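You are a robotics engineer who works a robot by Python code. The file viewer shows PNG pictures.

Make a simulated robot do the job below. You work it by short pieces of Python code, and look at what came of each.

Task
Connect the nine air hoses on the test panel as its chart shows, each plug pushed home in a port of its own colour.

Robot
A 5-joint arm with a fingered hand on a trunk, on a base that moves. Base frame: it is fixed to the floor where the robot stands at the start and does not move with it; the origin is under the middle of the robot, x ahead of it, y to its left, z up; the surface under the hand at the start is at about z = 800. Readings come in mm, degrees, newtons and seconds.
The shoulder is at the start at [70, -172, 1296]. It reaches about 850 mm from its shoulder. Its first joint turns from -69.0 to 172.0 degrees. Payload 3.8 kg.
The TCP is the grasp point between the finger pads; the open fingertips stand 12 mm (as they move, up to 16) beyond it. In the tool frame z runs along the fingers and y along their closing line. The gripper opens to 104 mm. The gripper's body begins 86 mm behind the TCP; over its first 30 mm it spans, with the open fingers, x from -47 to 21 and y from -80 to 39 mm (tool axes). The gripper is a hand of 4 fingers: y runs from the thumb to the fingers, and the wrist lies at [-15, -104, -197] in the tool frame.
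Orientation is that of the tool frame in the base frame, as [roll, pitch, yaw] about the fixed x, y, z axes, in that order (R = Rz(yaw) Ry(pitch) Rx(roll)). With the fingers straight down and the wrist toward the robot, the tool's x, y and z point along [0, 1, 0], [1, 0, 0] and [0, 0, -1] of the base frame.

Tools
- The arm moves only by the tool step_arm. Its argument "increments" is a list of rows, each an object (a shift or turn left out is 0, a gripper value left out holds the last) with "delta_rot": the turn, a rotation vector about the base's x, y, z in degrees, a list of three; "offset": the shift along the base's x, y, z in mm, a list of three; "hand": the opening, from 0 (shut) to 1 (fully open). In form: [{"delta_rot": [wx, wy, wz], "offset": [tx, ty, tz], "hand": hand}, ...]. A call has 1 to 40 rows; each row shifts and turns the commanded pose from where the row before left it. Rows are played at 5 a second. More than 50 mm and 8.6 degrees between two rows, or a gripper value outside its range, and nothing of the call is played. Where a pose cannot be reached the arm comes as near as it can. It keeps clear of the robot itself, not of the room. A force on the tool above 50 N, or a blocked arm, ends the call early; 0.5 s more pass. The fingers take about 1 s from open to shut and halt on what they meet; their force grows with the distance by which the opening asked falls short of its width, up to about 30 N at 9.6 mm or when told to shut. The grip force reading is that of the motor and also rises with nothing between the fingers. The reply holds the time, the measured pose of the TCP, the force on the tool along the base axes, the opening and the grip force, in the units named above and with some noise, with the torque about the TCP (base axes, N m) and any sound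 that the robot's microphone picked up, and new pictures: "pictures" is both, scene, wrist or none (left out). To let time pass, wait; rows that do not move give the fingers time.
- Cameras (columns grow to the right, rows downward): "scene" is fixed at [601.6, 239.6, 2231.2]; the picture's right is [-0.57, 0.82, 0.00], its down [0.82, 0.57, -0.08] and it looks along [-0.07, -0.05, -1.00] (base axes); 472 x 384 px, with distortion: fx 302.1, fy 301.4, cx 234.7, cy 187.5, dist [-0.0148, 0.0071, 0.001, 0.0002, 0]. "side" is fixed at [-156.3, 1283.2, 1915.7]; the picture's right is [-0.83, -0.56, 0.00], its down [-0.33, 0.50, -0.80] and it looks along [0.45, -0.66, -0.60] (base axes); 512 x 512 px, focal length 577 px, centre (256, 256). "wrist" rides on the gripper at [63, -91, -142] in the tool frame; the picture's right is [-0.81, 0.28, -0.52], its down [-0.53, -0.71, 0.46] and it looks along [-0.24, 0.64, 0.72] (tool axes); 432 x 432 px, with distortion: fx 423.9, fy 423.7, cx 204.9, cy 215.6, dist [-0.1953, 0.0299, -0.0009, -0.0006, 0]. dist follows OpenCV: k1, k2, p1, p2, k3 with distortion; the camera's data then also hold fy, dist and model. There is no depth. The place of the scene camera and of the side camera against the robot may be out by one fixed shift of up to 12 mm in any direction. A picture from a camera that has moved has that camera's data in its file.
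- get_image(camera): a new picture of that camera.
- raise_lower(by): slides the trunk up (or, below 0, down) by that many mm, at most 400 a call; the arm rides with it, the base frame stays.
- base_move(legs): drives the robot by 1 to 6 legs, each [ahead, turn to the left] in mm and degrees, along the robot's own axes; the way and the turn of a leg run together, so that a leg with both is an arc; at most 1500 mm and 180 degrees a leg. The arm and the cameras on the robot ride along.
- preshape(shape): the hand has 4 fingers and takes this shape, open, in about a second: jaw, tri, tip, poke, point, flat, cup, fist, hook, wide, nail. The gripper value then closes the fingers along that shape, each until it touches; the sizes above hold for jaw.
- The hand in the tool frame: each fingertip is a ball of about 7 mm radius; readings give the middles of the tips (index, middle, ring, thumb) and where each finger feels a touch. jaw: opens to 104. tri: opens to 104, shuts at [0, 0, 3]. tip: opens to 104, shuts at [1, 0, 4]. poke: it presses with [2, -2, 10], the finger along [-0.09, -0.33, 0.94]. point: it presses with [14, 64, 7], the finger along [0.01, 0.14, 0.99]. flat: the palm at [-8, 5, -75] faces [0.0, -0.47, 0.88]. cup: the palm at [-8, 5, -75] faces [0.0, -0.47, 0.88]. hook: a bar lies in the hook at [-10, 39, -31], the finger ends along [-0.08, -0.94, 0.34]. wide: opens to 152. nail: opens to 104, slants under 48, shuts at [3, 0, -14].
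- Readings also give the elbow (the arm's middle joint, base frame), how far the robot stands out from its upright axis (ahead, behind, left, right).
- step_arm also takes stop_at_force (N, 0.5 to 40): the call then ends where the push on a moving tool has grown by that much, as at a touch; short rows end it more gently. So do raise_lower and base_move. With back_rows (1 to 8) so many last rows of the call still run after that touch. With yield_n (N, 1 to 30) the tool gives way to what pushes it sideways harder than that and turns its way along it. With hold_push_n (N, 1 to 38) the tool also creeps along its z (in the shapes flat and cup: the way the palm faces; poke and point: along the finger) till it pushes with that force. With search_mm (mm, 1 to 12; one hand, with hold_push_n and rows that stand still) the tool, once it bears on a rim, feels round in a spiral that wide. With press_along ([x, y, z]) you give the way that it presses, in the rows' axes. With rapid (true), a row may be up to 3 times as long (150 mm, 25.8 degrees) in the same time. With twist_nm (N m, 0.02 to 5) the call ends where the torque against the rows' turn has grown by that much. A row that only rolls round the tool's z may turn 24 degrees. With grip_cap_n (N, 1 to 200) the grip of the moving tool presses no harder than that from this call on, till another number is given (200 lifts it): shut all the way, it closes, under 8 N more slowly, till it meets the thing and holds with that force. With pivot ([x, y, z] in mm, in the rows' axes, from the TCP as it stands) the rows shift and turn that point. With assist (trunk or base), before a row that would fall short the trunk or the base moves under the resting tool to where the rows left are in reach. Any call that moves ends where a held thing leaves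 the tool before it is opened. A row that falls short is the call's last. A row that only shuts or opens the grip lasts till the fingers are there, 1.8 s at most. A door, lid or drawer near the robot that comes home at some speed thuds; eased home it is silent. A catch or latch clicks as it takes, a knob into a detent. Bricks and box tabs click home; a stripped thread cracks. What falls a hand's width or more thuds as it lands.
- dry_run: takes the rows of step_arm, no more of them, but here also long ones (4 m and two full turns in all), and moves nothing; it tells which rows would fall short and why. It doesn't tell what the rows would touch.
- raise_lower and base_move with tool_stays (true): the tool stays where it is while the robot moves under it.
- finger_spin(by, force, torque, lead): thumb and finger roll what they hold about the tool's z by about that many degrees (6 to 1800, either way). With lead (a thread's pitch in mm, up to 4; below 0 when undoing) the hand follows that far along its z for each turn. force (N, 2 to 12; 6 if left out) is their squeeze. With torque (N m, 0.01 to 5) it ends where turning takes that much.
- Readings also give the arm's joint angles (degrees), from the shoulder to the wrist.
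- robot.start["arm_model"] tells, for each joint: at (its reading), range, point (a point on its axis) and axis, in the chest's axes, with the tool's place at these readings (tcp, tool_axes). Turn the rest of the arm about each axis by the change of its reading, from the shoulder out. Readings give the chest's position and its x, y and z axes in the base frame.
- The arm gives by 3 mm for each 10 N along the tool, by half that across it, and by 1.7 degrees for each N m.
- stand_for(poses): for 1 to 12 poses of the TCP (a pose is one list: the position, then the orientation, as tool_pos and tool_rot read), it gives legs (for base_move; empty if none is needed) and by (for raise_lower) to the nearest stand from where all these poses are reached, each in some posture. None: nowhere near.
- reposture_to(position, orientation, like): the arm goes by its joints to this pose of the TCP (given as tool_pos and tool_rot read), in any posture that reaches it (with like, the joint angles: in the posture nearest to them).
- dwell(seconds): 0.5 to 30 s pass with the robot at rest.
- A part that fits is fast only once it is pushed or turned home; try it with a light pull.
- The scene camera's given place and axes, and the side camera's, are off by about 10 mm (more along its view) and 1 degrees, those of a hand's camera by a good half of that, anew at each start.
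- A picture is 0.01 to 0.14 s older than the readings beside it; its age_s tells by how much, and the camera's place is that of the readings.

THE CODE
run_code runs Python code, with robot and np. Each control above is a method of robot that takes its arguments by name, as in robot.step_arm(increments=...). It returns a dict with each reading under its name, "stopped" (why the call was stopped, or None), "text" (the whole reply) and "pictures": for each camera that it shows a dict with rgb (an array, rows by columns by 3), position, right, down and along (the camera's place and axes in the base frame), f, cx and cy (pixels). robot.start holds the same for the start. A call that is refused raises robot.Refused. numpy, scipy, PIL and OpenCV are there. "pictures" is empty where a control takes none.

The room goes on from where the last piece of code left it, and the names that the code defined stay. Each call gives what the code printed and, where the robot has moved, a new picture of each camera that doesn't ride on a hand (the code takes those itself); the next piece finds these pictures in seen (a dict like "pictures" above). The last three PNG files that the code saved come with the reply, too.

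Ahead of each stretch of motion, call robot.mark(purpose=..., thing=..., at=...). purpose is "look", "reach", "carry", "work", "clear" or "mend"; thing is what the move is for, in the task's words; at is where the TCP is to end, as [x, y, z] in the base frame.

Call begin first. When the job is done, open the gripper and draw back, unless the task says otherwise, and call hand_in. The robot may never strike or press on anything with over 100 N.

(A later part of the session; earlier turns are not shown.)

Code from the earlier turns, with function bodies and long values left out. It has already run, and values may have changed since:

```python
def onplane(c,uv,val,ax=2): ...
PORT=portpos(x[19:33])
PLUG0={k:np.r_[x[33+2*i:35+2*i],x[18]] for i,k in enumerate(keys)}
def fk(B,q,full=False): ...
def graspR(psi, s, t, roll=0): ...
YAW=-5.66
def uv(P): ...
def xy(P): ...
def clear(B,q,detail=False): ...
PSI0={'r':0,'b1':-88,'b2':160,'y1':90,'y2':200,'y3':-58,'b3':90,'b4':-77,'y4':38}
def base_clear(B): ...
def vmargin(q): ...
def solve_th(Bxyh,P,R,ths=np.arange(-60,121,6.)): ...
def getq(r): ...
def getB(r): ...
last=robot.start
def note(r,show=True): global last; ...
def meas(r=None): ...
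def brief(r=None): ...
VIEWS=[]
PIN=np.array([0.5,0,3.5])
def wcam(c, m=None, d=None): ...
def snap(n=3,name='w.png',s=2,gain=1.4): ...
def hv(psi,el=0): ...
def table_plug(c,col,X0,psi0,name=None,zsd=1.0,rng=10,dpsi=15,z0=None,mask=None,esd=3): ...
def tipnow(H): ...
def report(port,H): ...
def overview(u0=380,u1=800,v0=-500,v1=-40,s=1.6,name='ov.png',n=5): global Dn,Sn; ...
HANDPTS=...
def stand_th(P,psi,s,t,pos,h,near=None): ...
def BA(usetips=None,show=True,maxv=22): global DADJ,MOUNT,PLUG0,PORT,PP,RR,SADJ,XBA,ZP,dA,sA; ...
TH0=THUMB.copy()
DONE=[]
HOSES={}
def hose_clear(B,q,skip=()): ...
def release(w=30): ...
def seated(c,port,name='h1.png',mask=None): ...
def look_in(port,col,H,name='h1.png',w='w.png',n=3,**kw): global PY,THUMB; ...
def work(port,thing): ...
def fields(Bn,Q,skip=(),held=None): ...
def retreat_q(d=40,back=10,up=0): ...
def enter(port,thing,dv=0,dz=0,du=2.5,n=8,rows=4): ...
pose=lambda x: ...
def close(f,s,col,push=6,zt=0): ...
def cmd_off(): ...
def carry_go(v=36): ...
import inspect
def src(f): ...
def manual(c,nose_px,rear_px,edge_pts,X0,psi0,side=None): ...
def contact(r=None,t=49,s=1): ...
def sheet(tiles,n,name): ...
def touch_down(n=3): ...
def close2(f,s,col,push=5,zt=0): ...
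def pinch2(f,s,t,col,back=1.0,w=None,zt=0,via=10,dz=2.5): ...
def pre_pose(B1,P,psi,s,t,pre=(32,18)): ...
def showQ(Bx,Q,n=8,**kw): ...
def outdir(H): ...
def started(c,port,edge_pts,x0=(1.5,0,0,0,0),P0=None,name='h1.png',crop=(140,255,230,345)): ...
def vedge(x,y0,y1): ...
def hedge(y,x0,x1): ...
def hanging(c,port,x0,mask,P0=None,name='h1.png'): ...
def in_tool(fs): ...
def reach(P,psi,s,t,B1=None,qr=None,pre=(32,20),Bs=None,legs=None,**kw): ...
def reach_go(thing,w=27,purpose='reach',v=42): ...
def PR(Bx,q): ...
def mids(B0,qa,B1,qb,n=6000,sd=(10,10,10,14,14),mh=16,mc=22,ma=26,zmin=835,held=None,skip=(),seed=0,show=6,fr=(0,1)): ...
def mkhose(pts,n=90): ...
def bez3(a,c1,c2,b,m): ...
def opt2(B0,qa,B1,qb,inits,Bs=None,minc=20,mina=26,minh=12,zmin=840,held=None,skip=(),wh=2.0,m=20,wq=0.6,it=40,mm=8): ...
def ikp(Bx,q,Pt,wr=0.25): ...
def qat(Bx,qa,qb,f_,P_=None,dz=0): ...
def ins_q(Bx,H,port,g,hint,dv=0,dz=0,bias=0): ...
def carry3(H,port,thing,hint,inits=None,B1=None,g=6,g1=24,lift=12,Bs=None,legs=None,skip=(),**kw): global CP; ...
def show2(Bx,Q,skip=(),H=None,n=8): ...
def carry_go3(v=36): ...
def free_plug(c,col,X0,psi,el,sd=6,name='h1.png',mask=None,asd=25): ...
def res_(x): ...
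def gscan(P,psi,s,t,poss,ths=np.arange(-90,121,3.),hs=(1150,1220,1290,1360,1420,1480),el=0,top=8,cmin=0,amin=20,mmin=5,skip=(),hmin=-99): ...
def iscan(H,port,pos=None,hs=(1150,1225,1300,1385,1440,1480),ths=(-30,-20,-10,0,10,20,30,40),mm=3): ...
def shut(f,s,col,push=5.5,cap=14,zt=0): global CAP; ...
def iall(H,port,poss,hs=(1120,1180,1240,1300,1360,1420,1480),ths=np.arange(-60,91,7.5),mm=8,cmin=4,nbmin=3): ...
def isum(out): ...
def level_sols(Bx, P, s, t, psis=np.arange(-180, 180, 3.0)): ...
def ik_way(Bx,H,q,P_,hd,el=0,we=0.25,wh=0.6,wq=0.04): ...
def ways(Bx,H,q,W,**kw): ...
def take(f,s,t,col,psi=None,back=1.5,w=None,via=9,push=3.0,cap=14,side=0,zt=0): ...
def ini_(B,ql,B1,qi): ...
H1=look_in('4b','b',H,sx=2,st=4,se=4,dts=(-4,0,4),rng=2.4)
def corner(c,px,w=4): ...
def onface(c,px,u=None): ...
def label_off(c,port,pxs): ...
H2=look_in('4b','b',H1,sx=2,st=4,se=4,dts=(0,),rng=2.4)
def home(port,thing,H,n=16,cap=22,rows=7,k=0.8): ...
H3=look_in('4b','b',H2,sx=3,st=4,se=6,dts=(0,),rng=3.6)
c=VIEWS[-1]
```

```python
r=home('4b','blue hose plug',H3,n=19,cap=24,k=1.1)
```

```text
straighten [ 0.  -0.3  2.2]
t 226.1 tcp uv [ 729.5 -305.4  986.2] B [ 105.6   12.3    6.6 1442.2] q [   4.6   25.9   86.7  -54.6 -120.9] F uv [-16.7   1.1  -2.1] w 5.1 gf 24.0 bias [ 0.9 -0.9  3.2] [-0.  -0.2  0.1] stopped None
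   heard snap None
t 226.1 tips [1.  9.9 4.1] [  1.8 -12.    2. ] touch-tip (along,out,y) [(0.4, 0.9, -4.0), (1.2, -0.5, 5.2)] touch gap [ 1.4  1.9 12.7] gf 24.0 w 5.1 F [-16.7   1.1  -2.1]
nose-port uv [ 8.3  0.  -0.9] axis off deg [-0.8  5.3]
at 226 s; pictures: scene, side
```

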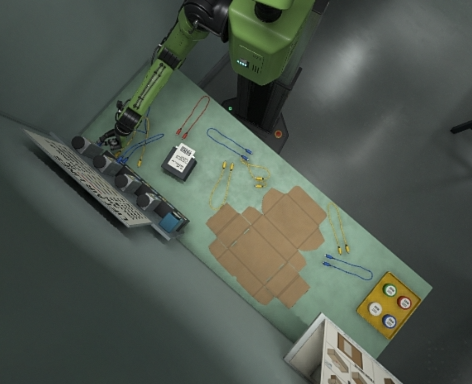

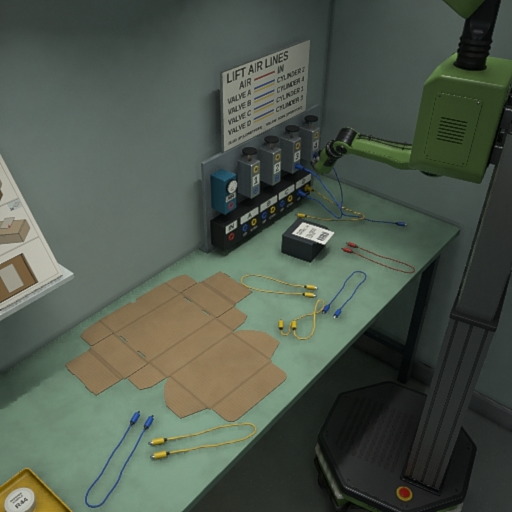

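```python
def finish2(port,thing,w=27,n=4):
    r=note(robot.step_arm(increments=[{}]*7,hold_push_n=n,press_along=list(-hv(YAW))),False); brief(); Fu=uv(r['ft_force'])[0]; print('pull',round(Fu,1),r.get('heard'),r['stopped'])
    if Fu<1.5: print('PULL TOO LIGHT'); snap(3,gain=1.6); return False
    robot.mark(purpose='clear',thing=thing,at=list((meas()[0]-meas()[1][:,2]*42).round(0))); release(w); c=snap(4,gain=1.6)
    try: seated(c,port,mask=TH0+[-6,22])
    except Exception as e: print('seat fit failed',e)
    DONE.append(port); return True
finish2('4b','blue hose plug'); overview(230,800,-500,-40,1.5)
```

```text
t 227.7 tcp uv [ 727.2 -305.9  987.4] B [ 110.7    9.6    6.6 1443.8] q [   2.9   26.6   88.9  -54.4 -119.9] F uv [ 5.2 -2.3 -3.2] w 4.5 gf 24.1 bias [-0.4  1.3 -1.5] [-0.   0.1  0. ] stopped None
pull 5.2 None None
4b depth, dv, dz, angles (array([ 9.2,  1.1, -0.1, -2. , -1.3]), array([0.8, 0.1, 0.5, 0.3, 0.9]), 79, 80)
at 230 s; pictures: scene, side, w.png, h1.png, ov.png
```

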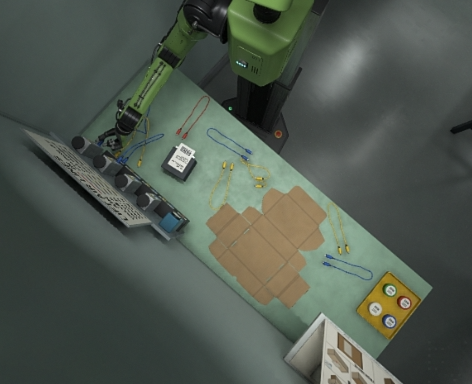

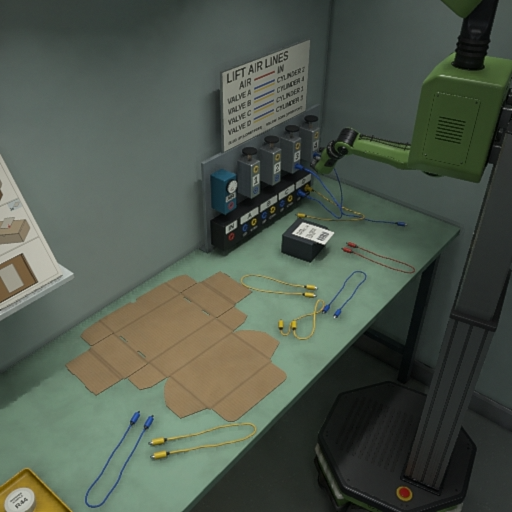

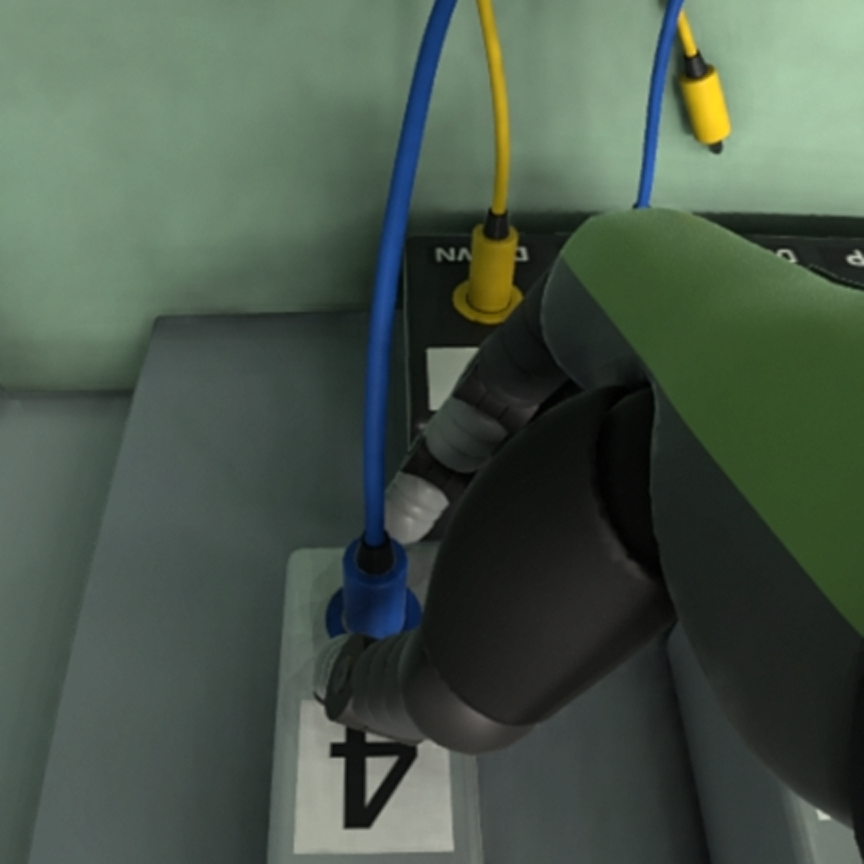

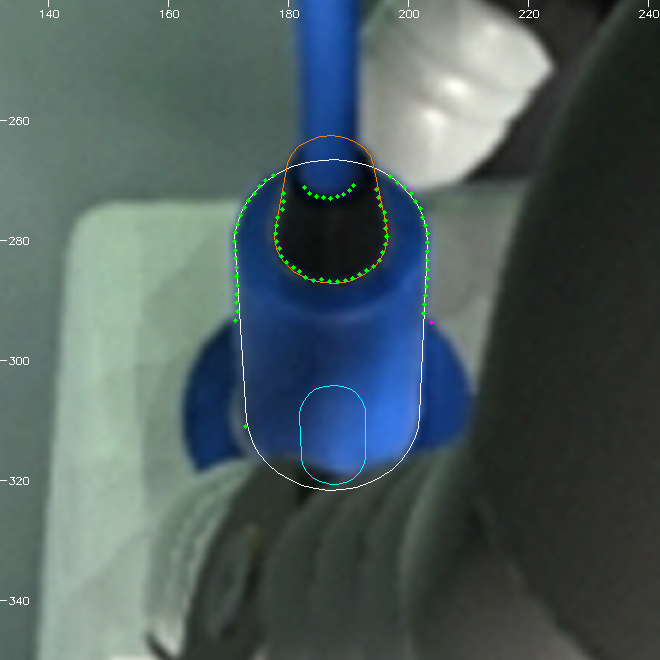

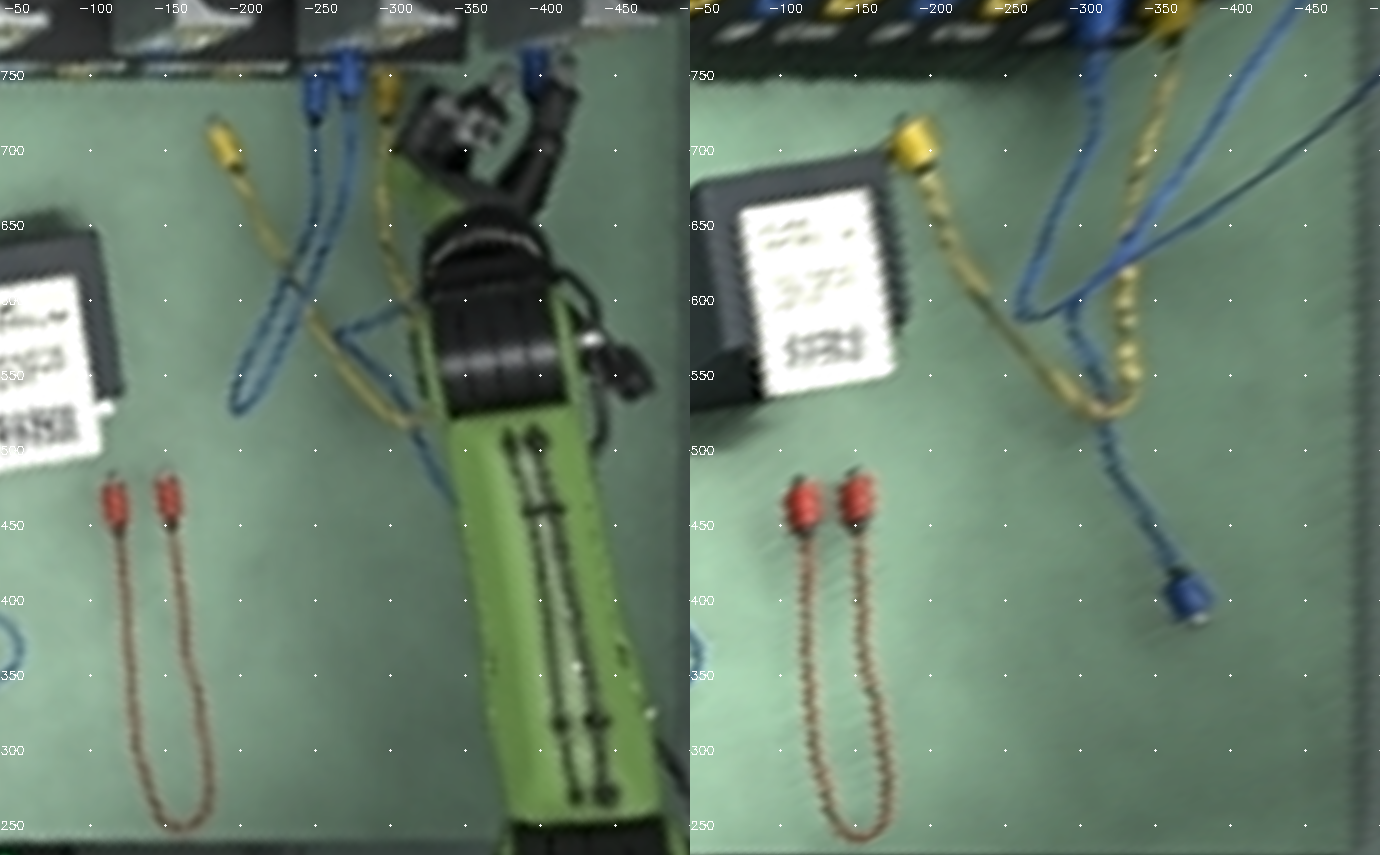

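```python
c=VIEWS[-1]; wc=wcam(c); Xy=onplane(wc,(353,53),ZP); fy=table_plug(c,'y',Xy,22,'a.png',esd=1,rng=6)
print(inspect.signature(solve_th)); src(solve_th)
def gscan2(P,psi,s,t,xs=(-60,0,60,110,140),ys=(-60,11,100,200,300,400,500),hs=(1100,1170,1240,1310,1380,1440,1480),amin=22,mmin=8,top=8,B0=None,skip=()):
    B3=np.array([[x_,y_,h_] for x_ in xs for y_ in ys for h_ in hs],float); Bs,Qs=solve_th(B3,np.array(P,float),graspR(psi,s,t))
    if not len(Bs): print('none'); return []
    F=fields(Bs,Qs,skip); m=vmargin(Qs); bc=base_clear(Bs); ok=(F[1]>amin)&(m>mmin)&(bc>25); B0=getB(last) if B0 is None else B0
    cost=np.linalg.norm(Bs[:,:2]-B0[:2],axis=1)/15+np.abs(Bs[:,2]-B0[2])/3+np.abs(Bs[:,3]-B0[3])/25+np.maximum(0,20-m)+np.maximum(0,10-F[2])*0.3
    ii=[i for i in np.argsort(cost) if ok[i]]; print(f's {s} t {t} psi {psi}: {len(Bs)} solutions, {len(ii)} good')
    for i in ii[:top]: print('  ',Bs[i].round(0),Qs[i].round(0),clear(Bs[i],Qs[i],True),'arm %.0f hose %.0f m %.0f base %.0f'%(F[1][i],F[2][i],m[i],bc[i]))
    return [(Bs[i],Qs[i]) for i in ii]
Xt=xy([402,-372,ZP]); G=gscan2(Xt,-156,-1,55); G=gscan2(Xt,-150,-1,55);  G=gscan2(Xt,-156,-1,45)
G=gscan2(fy['X'],fy['x'][3],1,48); G=gscan2(fy['X'],fy['x'][3],-1,55)
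```

```text
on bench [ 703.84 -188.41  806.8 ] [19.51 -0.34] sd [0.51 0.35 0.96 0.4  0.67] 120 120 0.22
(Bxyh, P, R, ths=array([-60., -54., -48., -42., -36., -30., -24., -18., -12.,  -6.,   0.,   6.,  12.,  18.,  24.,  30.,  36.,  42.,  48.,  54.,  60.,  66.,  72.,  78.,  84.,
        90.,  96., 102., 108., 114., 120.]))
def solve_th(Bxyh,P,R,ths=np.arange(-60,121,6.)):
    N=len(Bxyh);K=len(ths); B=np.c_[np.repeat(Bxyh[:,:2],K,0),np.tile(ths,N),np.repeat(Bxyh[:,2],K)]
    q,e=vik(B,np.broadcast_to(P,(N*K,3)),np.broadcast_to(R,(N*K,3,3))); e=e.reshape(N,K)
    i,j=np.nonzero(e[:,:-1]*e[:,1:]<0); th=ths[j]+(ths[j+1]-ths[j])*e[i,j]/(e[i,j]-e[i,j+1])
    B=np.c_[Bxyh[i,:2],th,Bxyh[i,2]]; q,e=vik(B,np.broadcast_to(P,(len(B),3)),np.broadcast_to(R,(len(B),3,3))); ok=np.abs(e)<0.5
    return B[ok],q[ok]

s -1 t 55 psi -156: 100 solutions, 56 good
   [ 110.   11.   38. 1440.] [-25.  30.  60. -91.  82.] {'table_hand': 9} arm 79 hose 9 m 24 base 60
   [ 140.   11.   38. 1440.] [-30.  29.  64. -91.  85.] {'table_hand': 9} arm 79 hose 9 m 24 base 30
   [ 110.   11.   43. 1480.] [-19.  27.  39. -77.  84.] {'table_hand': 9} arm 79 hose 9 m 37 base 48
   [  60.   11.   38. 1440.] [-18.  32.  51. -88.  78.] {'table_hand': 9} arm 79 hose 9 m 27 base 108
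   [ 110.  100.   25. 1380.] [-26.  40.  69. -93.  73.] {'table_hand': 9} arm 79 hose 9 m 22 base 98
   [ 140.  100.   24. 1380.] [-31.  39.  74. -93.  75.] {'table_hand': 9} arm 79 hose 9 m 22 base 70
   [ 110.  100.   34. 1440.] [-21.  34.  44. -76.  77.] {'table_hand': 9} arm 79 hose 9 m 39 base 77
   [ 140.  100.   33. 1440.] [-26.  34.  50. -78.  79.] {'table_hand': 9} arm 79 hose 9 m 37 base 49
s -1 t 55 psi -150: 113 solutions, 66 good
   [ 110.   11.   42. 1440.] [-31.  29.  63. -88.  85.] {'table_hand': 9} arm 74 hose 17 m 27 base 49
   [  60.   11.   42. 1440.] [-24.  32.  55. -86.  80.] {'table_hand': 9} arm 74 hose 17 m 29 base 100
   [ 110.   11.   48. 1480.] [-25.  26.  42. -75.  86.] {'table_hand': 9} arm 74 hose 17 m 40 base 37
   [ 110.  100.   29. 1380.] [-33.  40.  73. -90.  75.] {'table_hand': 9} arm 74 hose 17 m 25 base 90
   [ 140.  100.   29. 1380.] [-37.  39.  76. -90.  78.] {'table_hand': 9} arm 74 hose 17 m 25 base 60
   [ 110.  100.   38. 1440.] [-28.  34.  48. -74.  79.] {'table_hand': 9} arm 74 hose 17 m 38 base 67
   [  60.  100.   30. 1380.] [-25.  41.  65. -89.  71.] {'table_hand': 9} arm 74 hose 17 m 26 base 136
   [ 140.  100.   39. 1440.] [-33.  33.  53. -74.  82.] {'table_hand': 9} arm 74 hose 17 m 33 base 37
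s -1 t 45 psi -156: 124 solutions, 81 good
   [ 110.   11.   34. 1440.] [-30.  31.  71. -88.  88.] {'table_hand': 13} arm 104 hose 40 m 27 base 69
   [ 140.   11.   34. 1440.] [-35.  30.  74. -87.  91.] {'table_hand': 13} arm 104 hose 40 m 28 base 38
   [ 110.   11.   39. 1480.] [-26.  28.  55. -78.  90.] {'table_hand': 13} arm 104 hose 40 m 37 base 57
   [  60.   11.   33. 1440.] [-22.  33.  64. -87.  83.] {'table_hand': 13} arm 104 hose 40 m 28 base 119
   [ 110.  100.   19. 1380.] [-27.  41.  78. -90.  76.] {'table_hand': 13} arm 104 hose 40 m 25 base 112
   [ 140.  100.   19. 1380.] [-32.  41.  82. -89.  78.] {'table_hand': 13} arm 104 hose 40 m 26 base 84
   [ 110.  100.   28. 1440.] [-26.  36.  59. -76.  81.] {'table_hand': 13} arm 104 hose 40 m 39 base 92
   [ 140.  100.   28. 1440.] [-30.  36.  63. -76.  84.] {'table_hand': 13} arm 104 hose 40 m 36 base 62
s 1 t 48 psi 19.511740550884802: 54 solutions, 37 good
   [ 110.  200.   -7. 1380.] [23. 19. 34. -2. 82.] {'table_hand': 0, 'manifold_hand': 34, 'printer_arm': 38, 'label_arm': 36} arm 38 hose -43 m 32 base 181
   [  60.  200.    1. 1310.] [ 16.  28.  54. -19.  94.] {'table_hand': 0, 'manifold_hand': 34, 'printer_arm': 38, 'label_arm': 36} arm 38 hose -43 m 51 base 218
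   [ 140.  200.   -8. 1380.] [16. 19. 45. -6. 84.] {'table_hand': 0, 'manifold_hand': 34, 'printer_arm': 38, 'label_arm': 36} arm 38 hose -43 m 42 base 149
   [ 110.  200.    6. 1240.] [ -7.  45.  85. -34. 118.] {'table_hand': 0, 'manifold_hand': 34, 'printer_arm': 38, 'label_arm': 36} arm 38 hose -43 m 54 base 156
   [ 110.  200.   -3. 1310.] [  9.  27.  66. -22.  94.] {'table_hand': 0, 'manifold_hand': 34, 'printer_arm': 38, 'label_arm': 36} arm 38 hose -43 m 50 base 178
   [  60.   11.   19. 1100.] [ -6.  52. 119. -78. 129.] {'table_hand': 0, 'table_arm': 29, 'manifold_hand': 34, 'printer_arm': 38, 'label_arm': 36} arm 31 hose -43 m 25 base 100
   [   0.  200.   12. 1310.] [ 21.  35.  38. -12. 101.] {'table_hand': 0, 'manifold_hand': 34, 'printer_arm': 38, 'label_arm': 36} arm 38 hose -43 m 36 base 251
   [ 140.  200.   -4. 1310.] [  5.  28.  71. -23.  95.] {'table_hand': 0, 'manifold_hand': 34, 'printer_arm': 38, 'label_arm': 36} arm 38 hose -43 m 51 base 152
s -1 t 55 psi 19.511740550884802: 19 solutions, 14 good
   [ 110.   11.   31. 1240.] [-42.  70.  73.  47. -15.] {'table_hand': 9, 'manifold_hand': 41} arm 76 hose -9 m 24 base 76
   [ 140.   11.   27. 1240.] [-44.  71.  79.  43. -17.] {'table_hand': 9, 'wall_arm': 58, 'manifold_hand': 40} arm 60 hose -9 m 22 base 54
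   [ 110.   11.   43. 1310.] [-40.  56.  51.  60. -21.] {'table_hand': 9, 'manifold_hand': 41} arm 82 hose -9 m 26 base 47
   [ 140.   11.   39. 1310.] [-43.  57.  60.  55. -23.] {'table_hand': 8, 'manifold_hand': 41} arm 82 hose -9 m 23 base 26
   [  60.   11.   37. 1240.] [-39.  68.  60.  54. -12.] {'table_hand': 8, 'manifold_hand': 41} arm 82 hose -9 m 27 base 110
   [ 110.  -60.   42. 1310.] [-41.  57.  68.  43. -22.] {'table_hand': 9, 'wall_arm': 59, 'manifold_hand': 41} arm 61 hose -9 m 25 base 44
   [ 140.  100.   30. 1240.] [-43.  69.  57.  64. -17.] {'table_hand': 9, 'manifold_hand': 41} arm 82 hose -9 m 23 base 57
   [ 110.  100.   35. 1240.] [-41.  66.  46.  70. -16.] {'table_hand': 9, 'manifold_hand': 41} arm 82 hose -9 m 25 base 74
at 230 s; pictures: a.png
```

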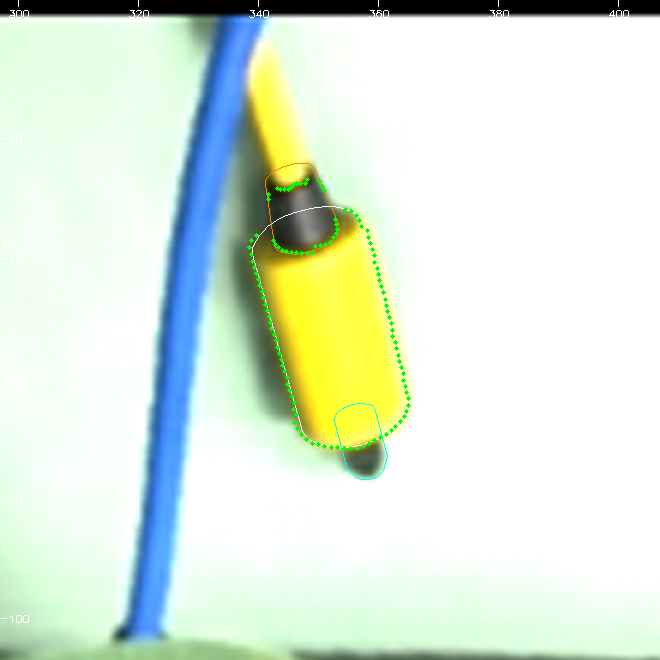

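```python
import inspect, time
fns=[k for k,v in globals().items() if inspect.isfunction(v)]
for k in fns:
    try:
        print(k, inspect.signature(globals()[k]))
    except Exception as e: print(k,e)
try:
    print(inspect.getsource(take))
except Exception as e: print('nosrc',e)
```

```text
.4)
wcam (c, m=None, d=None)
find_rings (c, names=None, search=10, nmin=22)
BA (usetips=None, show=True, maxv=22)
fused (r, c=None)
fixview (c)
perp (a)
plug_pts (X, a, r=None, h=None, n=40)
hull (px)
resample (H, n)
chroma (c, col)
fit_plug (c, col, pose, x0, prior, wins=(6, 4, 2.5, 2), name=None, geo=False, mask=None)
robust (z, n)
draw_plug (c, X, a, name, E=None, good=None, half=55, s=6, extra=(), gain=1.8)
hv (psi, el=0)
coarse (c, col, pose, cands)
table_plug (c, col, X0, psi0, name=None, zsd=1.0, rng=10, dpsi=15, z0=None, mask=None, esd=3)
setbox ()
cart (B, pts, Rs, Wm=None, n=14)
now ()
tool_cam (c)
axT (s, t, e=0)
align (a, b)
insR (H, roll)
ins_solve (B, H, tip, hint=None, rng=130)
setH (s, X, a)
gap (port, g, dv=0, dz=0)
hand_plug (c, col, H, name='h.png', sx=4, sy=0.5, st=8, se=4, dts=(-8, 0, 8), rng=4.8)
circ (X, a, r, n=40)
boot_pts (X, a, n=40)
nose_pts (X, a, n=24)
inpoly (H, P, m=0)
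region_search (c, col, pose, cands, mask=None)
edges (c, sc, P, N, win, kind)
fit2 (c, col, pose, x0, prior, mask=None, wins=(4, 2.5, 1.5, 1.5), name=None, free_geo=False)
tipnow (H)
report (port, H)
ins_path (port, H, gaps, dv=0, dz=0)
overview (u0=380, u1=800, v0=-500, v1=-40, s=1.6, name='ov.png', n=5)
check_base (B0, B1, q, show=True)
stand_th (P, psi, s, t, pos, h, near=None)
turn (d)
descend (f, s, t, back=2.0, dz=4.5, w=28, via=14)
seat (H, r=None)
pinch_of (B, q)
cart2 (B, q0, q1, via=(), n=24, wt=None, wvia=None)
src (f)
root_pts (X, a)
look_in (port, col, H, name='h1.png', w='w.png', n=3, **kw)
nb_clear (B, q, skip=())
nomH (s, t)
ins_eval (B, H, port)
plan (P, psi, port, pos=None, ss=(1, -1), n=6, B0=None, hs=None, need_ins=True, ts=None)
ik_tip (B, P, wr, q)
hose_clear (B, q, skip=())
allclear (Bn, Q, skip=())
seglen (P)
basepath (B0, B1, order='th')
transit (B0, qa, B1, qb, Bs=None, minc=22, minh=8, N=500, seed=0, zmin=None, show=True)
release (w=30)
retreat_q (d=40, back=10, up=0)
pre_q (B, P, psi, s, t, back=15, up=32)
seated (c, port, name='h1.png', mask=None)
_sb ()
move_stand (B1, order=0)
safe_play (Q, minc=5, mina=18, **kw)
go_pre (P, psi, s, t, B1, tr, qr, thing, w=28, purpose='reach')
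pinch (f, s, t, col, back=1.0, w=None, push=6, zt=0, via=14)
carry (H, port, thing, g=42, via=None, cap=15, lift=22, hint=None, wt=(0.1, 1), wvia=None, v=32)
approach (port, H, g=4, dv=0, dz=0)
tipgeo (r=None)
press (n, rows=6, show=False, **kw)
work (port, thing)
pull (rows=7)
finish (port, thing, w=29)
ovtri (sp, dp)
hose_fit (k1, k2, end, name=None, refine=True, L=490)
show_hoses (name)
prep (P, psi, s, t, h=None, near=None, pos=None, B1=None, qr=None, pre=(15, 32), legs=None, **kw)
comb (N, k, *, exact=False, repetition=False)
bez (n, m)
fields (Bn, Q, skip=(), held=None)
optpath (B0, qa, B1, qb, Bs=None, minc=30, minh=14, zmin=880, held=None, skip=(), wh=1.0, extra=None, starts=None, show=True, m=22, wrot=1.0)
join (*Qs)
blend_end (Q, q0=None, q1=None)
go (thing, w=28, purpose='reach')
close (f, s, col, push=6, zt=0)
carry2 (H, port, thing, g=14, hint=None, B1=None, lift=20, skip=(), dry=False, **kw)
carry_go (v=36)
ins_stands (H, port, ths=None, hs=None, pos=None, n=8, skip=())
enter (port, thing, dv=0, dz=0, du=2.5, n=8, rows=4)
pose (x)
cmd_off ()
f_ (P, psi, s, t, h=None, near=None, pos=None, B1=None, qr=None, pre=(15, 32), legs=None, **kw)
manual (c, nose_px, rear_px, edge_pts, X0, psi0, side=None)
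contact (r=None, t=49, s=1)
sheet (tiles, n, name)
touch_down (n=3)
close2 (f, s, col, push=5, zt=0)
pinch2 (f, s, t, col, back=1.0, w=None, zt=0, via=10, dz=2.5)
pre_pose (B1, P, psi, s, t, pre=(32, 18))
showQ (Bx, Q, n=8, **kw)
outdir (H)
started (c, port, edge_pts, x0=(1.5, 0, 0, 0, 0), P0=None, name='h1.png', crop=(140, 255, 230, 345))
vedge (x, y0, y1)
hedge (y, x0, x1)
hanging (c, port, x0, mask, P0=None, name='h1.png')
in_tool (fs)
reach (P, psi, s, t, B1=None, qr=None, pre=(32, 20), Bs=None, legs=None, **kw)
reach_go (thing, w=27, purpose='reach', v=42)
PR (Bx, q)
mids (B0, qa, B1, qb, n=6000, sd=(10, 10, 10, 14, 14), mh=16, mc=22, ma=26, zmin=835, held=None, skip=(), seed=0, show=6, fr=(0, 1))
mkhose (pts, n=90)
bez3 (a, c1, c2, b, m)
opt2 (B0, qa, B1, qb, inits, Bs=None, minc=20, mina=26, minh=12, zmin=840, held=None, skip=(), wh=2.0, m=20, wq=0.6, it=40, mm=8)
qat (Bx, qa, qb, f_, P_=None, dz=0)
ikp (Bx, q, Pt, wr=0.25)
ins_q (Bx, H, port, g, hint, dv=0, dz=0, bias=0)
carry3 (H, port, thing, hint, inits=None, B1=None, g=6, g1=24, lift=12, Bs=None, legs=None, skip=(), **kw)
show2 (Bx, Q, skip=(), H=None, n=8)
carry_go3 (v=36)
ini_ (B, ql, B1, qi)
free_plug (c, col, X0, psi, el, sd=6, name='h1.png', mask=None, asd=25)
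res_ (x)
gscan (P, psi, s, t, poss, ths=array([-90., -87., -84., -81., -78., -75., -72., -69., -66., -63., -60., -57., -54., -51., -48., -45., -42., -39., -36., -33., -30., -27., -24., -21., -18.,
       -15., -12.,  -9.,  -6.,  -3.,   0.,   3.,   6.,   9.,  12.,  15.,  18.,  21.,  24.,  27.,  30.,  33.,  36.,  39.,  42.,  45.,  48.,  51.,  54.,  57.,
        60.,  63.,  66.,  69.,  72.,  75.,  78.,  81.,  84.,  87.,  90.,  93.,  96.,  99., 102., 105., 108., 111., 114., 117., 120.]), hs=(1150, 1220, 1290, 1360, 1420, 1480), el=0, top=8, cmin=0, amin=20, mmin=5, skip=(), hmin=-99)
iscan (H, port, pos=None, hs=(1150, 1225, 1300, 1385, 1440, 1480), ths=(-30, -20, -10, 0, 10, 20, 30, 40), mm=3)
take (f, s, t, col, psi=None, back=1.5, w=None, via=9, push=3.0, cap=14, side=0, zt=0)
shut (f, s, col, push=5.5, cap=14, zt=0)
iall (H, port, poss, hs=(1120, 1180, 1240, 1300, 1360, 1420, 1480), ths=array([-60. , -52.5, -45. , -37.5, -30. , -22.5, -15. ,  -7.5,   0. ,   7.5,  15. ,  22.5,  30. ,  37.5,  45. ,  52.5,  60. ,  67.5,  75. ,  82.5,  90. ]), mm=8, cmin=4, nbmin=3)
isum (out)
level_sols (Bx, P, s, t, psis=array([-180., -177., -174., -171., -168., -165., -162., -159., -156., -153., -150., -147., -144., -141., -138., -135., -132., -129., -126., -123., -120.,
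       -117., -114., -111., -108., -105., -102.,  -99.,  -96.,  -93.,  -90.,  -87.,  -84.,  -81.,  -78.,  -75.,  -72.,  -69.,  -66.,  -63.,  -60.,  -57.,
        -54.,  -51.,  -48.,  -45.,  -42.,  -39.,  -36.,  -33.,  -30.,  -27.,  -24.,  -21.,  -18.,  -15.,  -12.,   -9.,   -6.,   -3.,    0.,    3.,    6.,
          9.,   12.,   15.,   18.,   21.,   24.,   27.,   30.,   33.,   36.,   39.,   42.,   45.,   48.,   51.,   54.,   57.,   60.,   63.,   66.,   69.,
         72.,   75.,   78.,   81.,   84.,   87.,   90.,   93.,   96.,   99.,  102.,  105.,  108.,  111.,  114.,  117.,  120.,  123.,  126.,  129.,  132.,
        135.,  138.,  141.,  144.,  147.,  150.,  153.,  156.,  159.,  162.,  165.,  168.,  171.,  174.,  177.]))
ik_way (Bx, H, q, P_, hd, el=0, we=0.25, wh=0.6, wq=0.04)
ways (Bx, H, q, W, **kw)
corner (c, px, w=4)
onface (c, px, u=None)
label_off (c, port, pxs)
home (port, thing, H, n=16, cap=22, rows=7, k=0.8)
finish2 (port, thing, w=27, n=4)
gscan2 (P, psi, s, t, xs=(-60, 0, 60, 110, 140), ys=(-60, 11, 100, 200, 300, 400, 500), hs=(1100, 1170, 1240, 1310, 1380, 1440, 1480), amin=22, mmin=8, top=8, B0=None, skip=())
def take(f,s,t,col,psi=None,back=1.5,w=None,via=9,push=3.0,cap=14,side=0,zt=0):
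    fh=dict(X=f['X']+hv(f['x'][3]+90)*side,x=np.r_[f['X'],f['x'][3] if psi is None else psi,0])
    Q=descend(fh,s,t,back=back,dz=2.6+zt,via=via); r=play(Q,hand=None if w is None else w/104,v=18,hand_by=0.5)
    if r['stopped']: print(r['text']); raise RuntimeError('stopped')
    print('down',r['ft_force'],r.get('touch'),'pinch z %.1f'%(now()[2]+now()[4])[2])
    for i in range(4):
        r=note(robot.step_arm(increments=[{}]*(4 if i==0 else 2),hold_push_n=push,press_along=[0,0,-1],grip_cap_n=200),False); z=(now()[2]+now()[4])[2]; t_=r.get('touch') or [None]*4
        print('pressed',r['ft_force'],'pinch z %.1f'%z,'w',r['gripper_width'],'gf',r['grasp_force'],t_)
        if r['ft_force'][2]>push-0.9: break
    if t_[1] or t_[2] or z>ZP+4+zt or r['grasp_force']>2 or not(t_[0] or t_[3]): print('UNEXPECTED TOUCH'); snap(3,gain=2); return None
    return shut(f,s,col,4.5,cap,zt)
at 230 s; pictures: none, as the robot has not moved
```

```python
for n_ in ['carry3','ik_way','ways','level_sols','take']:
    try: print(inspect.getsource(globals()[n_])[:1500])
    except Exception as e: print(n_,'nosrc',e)
overview(250,800,-500,100,1.5,'ov.png')
print(getB(last),getq(last),list(HOSES.keys()))
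print({k:(uv(v).round(0).tolist(),round(PSI0[k])) for k,v in PLUG0.items()})
```

```text
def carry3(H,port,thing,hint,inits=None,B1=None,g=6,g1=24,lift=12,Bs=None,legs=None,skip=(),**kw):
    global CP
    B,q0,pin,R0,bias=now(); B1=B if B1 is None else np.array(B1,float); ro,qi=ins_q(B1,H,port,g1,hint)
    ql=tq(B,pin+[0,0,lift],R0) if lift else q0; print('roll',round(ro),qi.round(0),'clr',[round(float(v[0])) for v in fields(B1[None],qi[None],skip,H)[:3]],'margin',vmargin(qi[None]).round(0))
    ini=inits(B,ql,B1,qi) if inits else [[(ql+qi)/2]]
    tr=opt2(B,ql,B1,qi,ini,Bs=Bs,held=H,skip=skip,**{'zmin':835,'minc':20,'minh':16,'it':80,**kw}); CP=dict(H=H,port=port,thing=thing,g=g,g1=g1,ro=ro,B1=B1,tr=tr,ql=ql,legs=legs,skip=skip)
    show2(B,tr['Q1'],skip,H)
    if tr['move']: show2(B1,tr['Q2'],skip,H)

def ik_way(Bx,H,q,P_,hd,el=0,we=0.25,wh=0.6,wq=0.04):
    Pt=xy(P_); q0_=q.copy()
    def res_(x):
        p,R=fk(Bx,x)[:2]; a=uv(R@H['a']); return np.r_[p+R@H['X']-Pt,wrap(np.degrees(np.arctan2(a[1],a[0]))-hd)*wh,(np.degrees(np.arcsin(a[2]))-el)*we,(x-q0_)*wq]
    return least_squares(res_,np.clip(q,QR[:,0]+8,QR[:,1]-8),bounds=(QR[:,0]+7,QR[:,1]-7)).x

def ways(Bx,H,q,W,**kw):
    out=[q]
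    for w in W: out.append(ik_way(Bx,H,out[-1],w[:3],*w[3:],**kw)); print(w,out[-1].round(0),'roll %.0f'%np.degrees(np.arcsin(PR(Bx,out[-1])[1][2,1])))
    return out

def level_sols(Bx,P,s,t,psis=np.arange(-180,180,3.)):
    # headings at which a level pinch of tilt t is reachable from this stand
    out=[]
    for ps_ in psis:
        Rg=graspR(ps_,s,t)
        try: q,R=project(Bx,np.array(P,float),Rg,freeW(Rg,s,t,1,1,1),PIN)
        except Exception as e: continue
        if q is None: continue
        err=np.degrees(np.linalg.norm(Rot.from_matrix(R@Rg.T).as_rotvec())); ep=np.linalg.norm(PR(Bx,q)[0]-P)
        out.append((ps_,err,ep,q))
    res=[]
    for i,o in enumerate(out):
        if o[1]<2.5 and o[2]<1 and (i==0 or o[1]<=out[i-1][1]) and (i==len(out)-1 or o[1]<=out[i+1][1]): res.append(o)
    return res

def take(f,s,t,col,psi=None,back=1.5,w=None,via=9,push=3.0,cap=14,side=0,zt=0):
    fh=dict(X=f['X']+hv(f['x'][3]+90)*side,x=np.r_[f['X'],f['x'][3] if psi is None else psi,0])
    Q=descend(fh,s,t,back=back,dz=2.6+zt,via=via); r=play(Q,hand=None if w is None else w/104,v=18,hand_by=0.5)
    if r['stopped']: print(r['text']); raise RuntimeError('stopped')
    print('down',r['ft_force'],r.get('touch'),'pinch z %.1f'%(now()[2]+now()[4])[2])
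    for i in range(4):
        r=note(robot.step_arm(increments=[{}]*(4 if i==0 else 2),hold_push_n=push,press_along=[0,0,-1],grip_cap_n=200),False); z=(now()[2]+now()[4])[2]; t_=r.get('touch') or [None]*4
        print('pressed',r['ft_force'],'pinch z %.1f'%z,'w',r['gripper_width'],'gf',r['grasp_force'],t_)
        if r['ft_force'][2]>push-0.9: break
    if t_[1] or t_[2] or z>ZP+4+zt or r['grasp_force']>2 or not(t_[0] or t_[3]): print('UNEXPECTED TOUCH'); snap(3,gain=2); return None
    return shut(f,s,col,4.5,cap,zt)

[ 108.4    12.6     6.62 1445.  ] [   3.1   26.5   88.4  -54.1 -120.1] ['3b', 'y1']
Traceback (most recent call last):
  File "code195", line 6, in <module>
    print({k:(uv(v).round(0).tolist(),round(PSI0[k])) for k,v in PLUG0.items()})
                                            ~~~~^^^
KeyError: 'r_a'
at 230 s; pictures: ov.png
```

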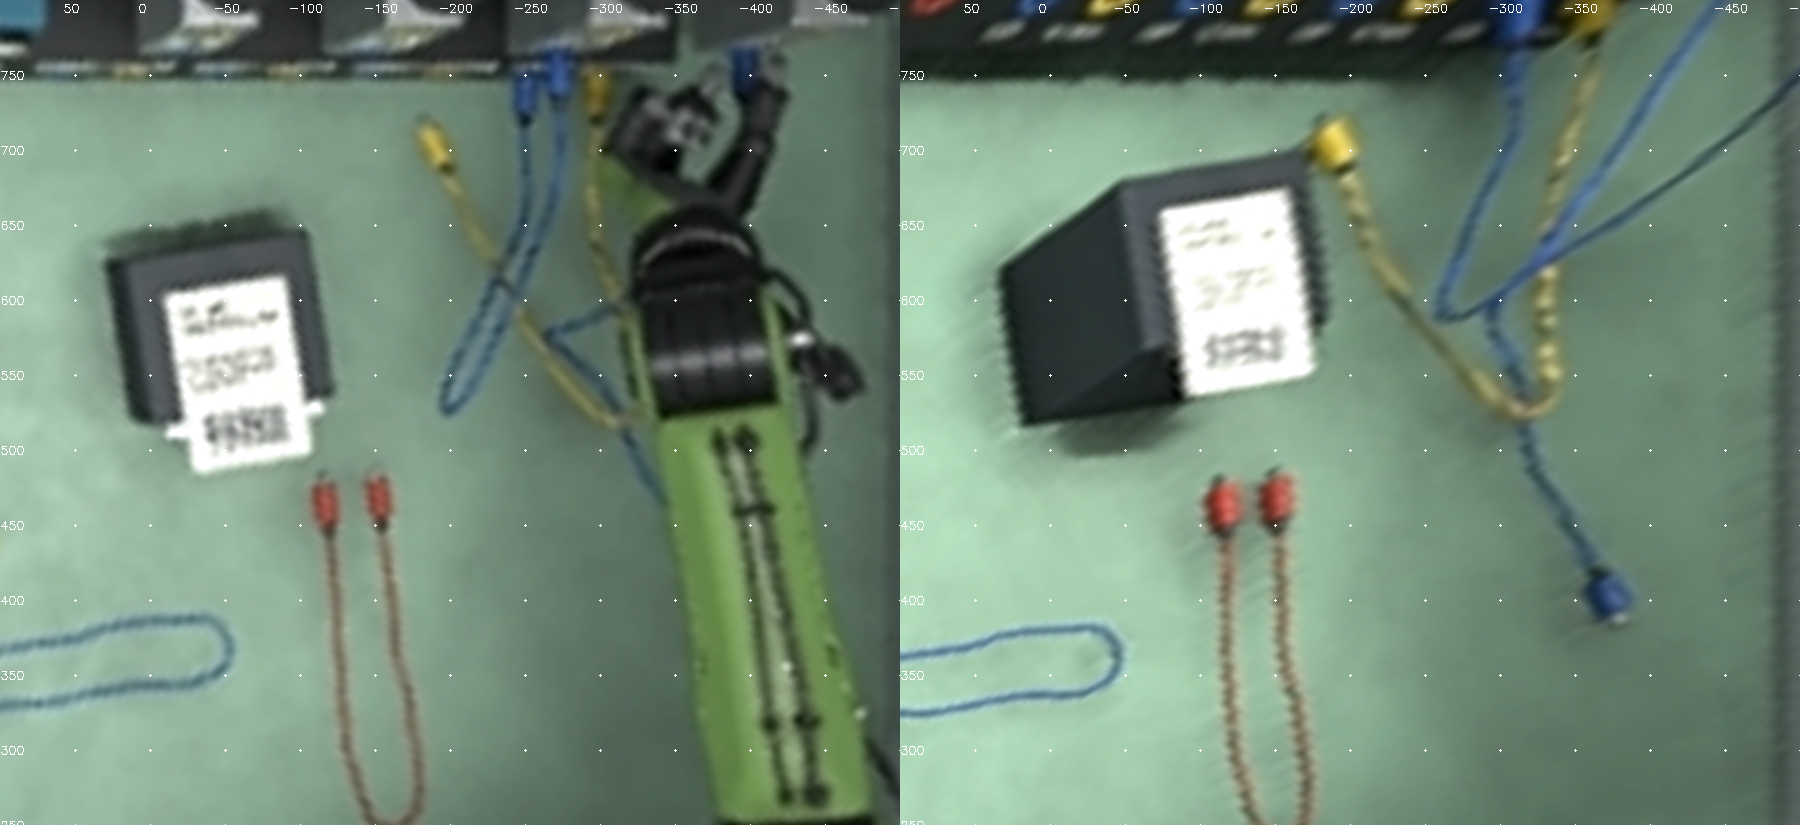

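```python
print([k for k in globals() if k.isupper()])
print(uv(HOSES['3b'])[::5].round(0).tolist())
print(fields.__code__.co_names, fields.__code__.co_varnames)
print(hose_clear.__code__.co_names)
print(uv(fy['X']),fy['x'])
import matplotlib
print(matplotlib.__version__)
```

```text
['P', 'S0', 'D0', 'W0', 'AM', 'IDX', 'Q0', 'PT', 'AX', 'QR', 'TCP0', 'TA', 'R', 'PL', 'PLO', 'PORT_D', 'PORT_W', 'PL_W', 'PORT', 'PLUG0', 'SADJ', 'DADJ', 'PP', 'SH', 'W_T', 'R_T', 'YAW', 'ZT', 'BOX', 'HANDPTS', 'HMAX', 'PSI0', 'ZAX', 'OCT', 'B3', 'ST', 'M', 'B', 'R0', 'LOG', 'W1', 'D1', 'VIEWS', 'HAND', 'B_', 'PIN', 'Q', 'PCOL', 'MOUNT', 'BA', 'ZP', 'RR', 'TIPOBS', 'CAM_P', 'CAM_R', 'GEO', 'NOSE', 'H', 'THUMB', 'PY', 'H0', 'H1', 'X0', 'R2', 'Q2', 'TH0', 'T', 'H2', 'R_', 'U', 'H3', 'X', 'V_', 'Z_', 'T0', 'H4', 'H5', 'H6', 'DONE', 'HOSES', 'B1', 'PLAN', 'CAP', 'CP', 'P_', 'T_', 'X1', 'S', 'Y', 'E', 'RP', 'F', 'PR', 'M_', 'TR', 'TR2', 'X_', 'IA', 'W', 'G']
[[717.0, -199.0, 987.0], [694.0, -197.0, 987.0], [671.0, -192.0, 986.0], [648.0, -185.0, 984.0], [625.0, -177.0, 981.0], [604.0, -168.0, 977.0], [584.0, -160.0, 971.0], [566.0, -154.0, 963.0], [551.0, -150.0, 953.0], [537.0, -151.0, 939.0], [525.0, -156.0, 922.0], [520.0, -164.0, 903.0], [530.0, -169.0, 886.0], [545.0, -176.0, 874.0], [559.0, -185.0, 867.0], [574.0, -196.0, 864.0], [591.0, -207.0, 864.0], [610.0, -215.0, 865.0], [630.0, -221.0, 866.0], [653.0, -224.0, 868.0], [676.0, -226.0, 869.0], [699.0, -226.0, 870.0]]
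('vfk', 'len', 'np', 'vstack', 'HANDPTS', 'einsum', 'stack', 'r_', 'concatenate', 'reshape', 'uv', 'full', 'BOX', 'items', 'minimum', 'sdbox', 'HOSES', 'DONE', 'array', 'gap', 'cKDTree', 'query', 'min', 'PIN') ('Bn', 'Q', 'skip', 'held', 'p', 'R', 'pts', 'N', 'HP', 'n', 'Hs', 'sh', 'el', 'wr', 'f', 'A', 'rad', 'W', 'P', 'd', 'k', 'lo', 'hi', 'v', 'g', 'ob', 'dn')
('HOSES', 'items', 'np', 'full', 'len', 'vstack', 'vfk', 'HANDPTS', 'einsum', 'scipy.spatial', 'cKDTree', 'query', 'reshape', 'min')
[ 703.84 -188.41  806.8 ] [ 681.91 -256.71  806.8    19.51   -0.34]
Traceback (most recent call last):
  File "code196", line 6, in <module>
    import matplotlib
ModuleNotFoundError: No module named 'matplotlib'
at 230 s; pictures: none, as the robot has not moved
```

```python
import cv2
from PIL import Image
print(HANDPTS.shape); 
Hb2=mkhose([[717,-309,987],[690,-309,980],[655,-305,950],[620,-292,890],[595,-275,840],[578,-265,820],[550,-285,805],[520,-312,803],[470,-335,803],[415,-365,805]])
Hy1=mkhose([[717,-272,870],[680,-274,868],[630,-285,852],[580,-310,828],[535,-330,812],[518,-315,808],[545,-280,804],[600,-240,803],[650,-213,803],[690,-195,806]])
HOSES['b2']=Hb2; HOSES['y1']=Hy1
def sketch(poses,name='sk.png',u0=400,u1=780,v0=-450,v1=-20,s=1.9,extra=()):
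    W_=int((v1-v0)*s); H_=int((u1-u0)*s); Z_=int(320*s)
    top=np.full((H_,W_,3),255,np.uint8); sd=np.full((H_,Z_,3),255,np.uint8); fr=np.full((Z_,W_,3),255,np.uint8)
    def put(P,col,r):
        for p in uv(np.asarray(P).reshape(-1,3)):
            cv2.circle(top,(int((v1-p[1])*s),int((u1-p[0])*s)),r,col,-1); cv2.circle(sd,(int((p[2]-790)*s),int((u1-p[0])*s)),r,col,-1); cv2.circle(fr,(int((v1-p[1])*s),int((1110-p[2])*s)),r,col,-1)
    for x in range(-500,800,50):
        cv2.line(top,(int((v1-x)*s),0),(int((v1-x)*s),H_),(225,225,225)); cv2.line(top,(0,int((u1-x)*s)),(W_,int((u1-x)*s)),(225,225,225)); cv2.line(sd,(0,int((u1-x)*s)),(Z_,int((u1-x)*s)),(225,225,225)); cv2.line(fr,(int((v1-x)*s),0),(int((v1-x)*s),Z_),(225,225,225))
        cv2.putText(top,str(x),(int((v1-x)*s),10),0,0.35,(0,0,0)); cv2.putText(top,str(x),(0,int((u1-x)*s)),0,0.35,(0,0,0))
    for z in range(800,1110,50): cv2.line(sd,(int((z-790)*s),0),(int((z-790)*s),H_),(225,225,225)); cv2.putText(sd,str(z),(int((z-790)*s),10),0,0.35,(0,0,0)); cv2.line(fr,(0,int((1110-z)*s)),(W_,int((1110-z)*s)),(225,225,225)); cv2.putText(fr,str(z),(0,int((1110-z)*s)),0,0.35,(0,0,0))
    cols=[(60,60,60),(200,0,200),(0,160,0),(220,0,0)]
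    for i,(Bx,q) in enumerate(poses):
        p,R=fk(Bx,q)[:2]; put(p+HANDPTS[:,:3]@R.T,cols[i%4],2); put([p+R@[-15,-104,-197]],cols[i%4],8); put([p+R@[63,-91,-142]],(255,120,0),6)
    for k,h in HOSES.items(): put(h,(0,60,255) if 'b' in k else (220,180,0) if 'y' in k else (220,0,0),3)
    for k,p in PORT.items(): put([p],(0,0,0),3)
    for e in extra: put(e,(0,200,200),2)
    Hh=max(H_,Z_); pad=lambda a:np.pad(a,((0,Hh-a.shape[0]),(0,4),(0,0)))
    Image.fromarray(np.hstack([pad(top),pad(sd),pad(fr)])).save(name)
P=fy['X']; 
o=stand_th(P,19.5,-1,55,np.array([108.4,12.6]),1310,near=40); print(o)
sketch([o])
```

```text
(18, 4)
(array([ 108.4 ,   12.6 ,   42.64, 1310.  ]), array([-40.42,  56.83,  51.27,  59.49, -21.3 ]))
at 230 s; pictures: none, as the robot has not moved
```

View /sk.png

```text
The path /sk.png does not exist. Please provide a valid path.
```

```python
import os; print(os.getcwd(),os.path.exists('sk.png')); print(HANDPTS); print(PIN); print(graspR(19.5,-1,55).round(2)); im=Image.open('sk.png'); im.save('sk2.png')
```

```text
/workdir/runs/start0 True
[[   8.     0.  -100.    16. ]
 [ -32.     0.  -100.    16. ]
 [   8.   -45.  -120.    18. ]
 [ -32.   -45.  -120.    18. ]
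 [   8.    22.   -85.    16. ]
 [ -32.    22.   -85.    16. ]
 [  63.   -91.  -142.    20. ]
 [  30.   -80.  -148.    10. ]
 [ -15.   -60.  -140.    36. ]
 [  -5.   -42.   -75.    18. ]
 [  -2.   -30.   -35.    11. ]
 [   7.    34.   -55.    10. ]
 [   4.    26.   -25.     9. ]
 [ -10.    10.   -34.     9. ]
 [ -27.     8.   -40.     9. ]
 [ -29.    24.   -35.5    9. ]
 [ -11.    26.   -32.     9. ]
 [ -30.    30.   -60.    11. ]]
[0.5 0.  3.5]
[[-0.54 -0.33  0.77]
 [-0.19  0.94  0.27]
 [-0.82 -0.   -0.57]]
at 230 s; pictures: none, as the robot has not moved
```

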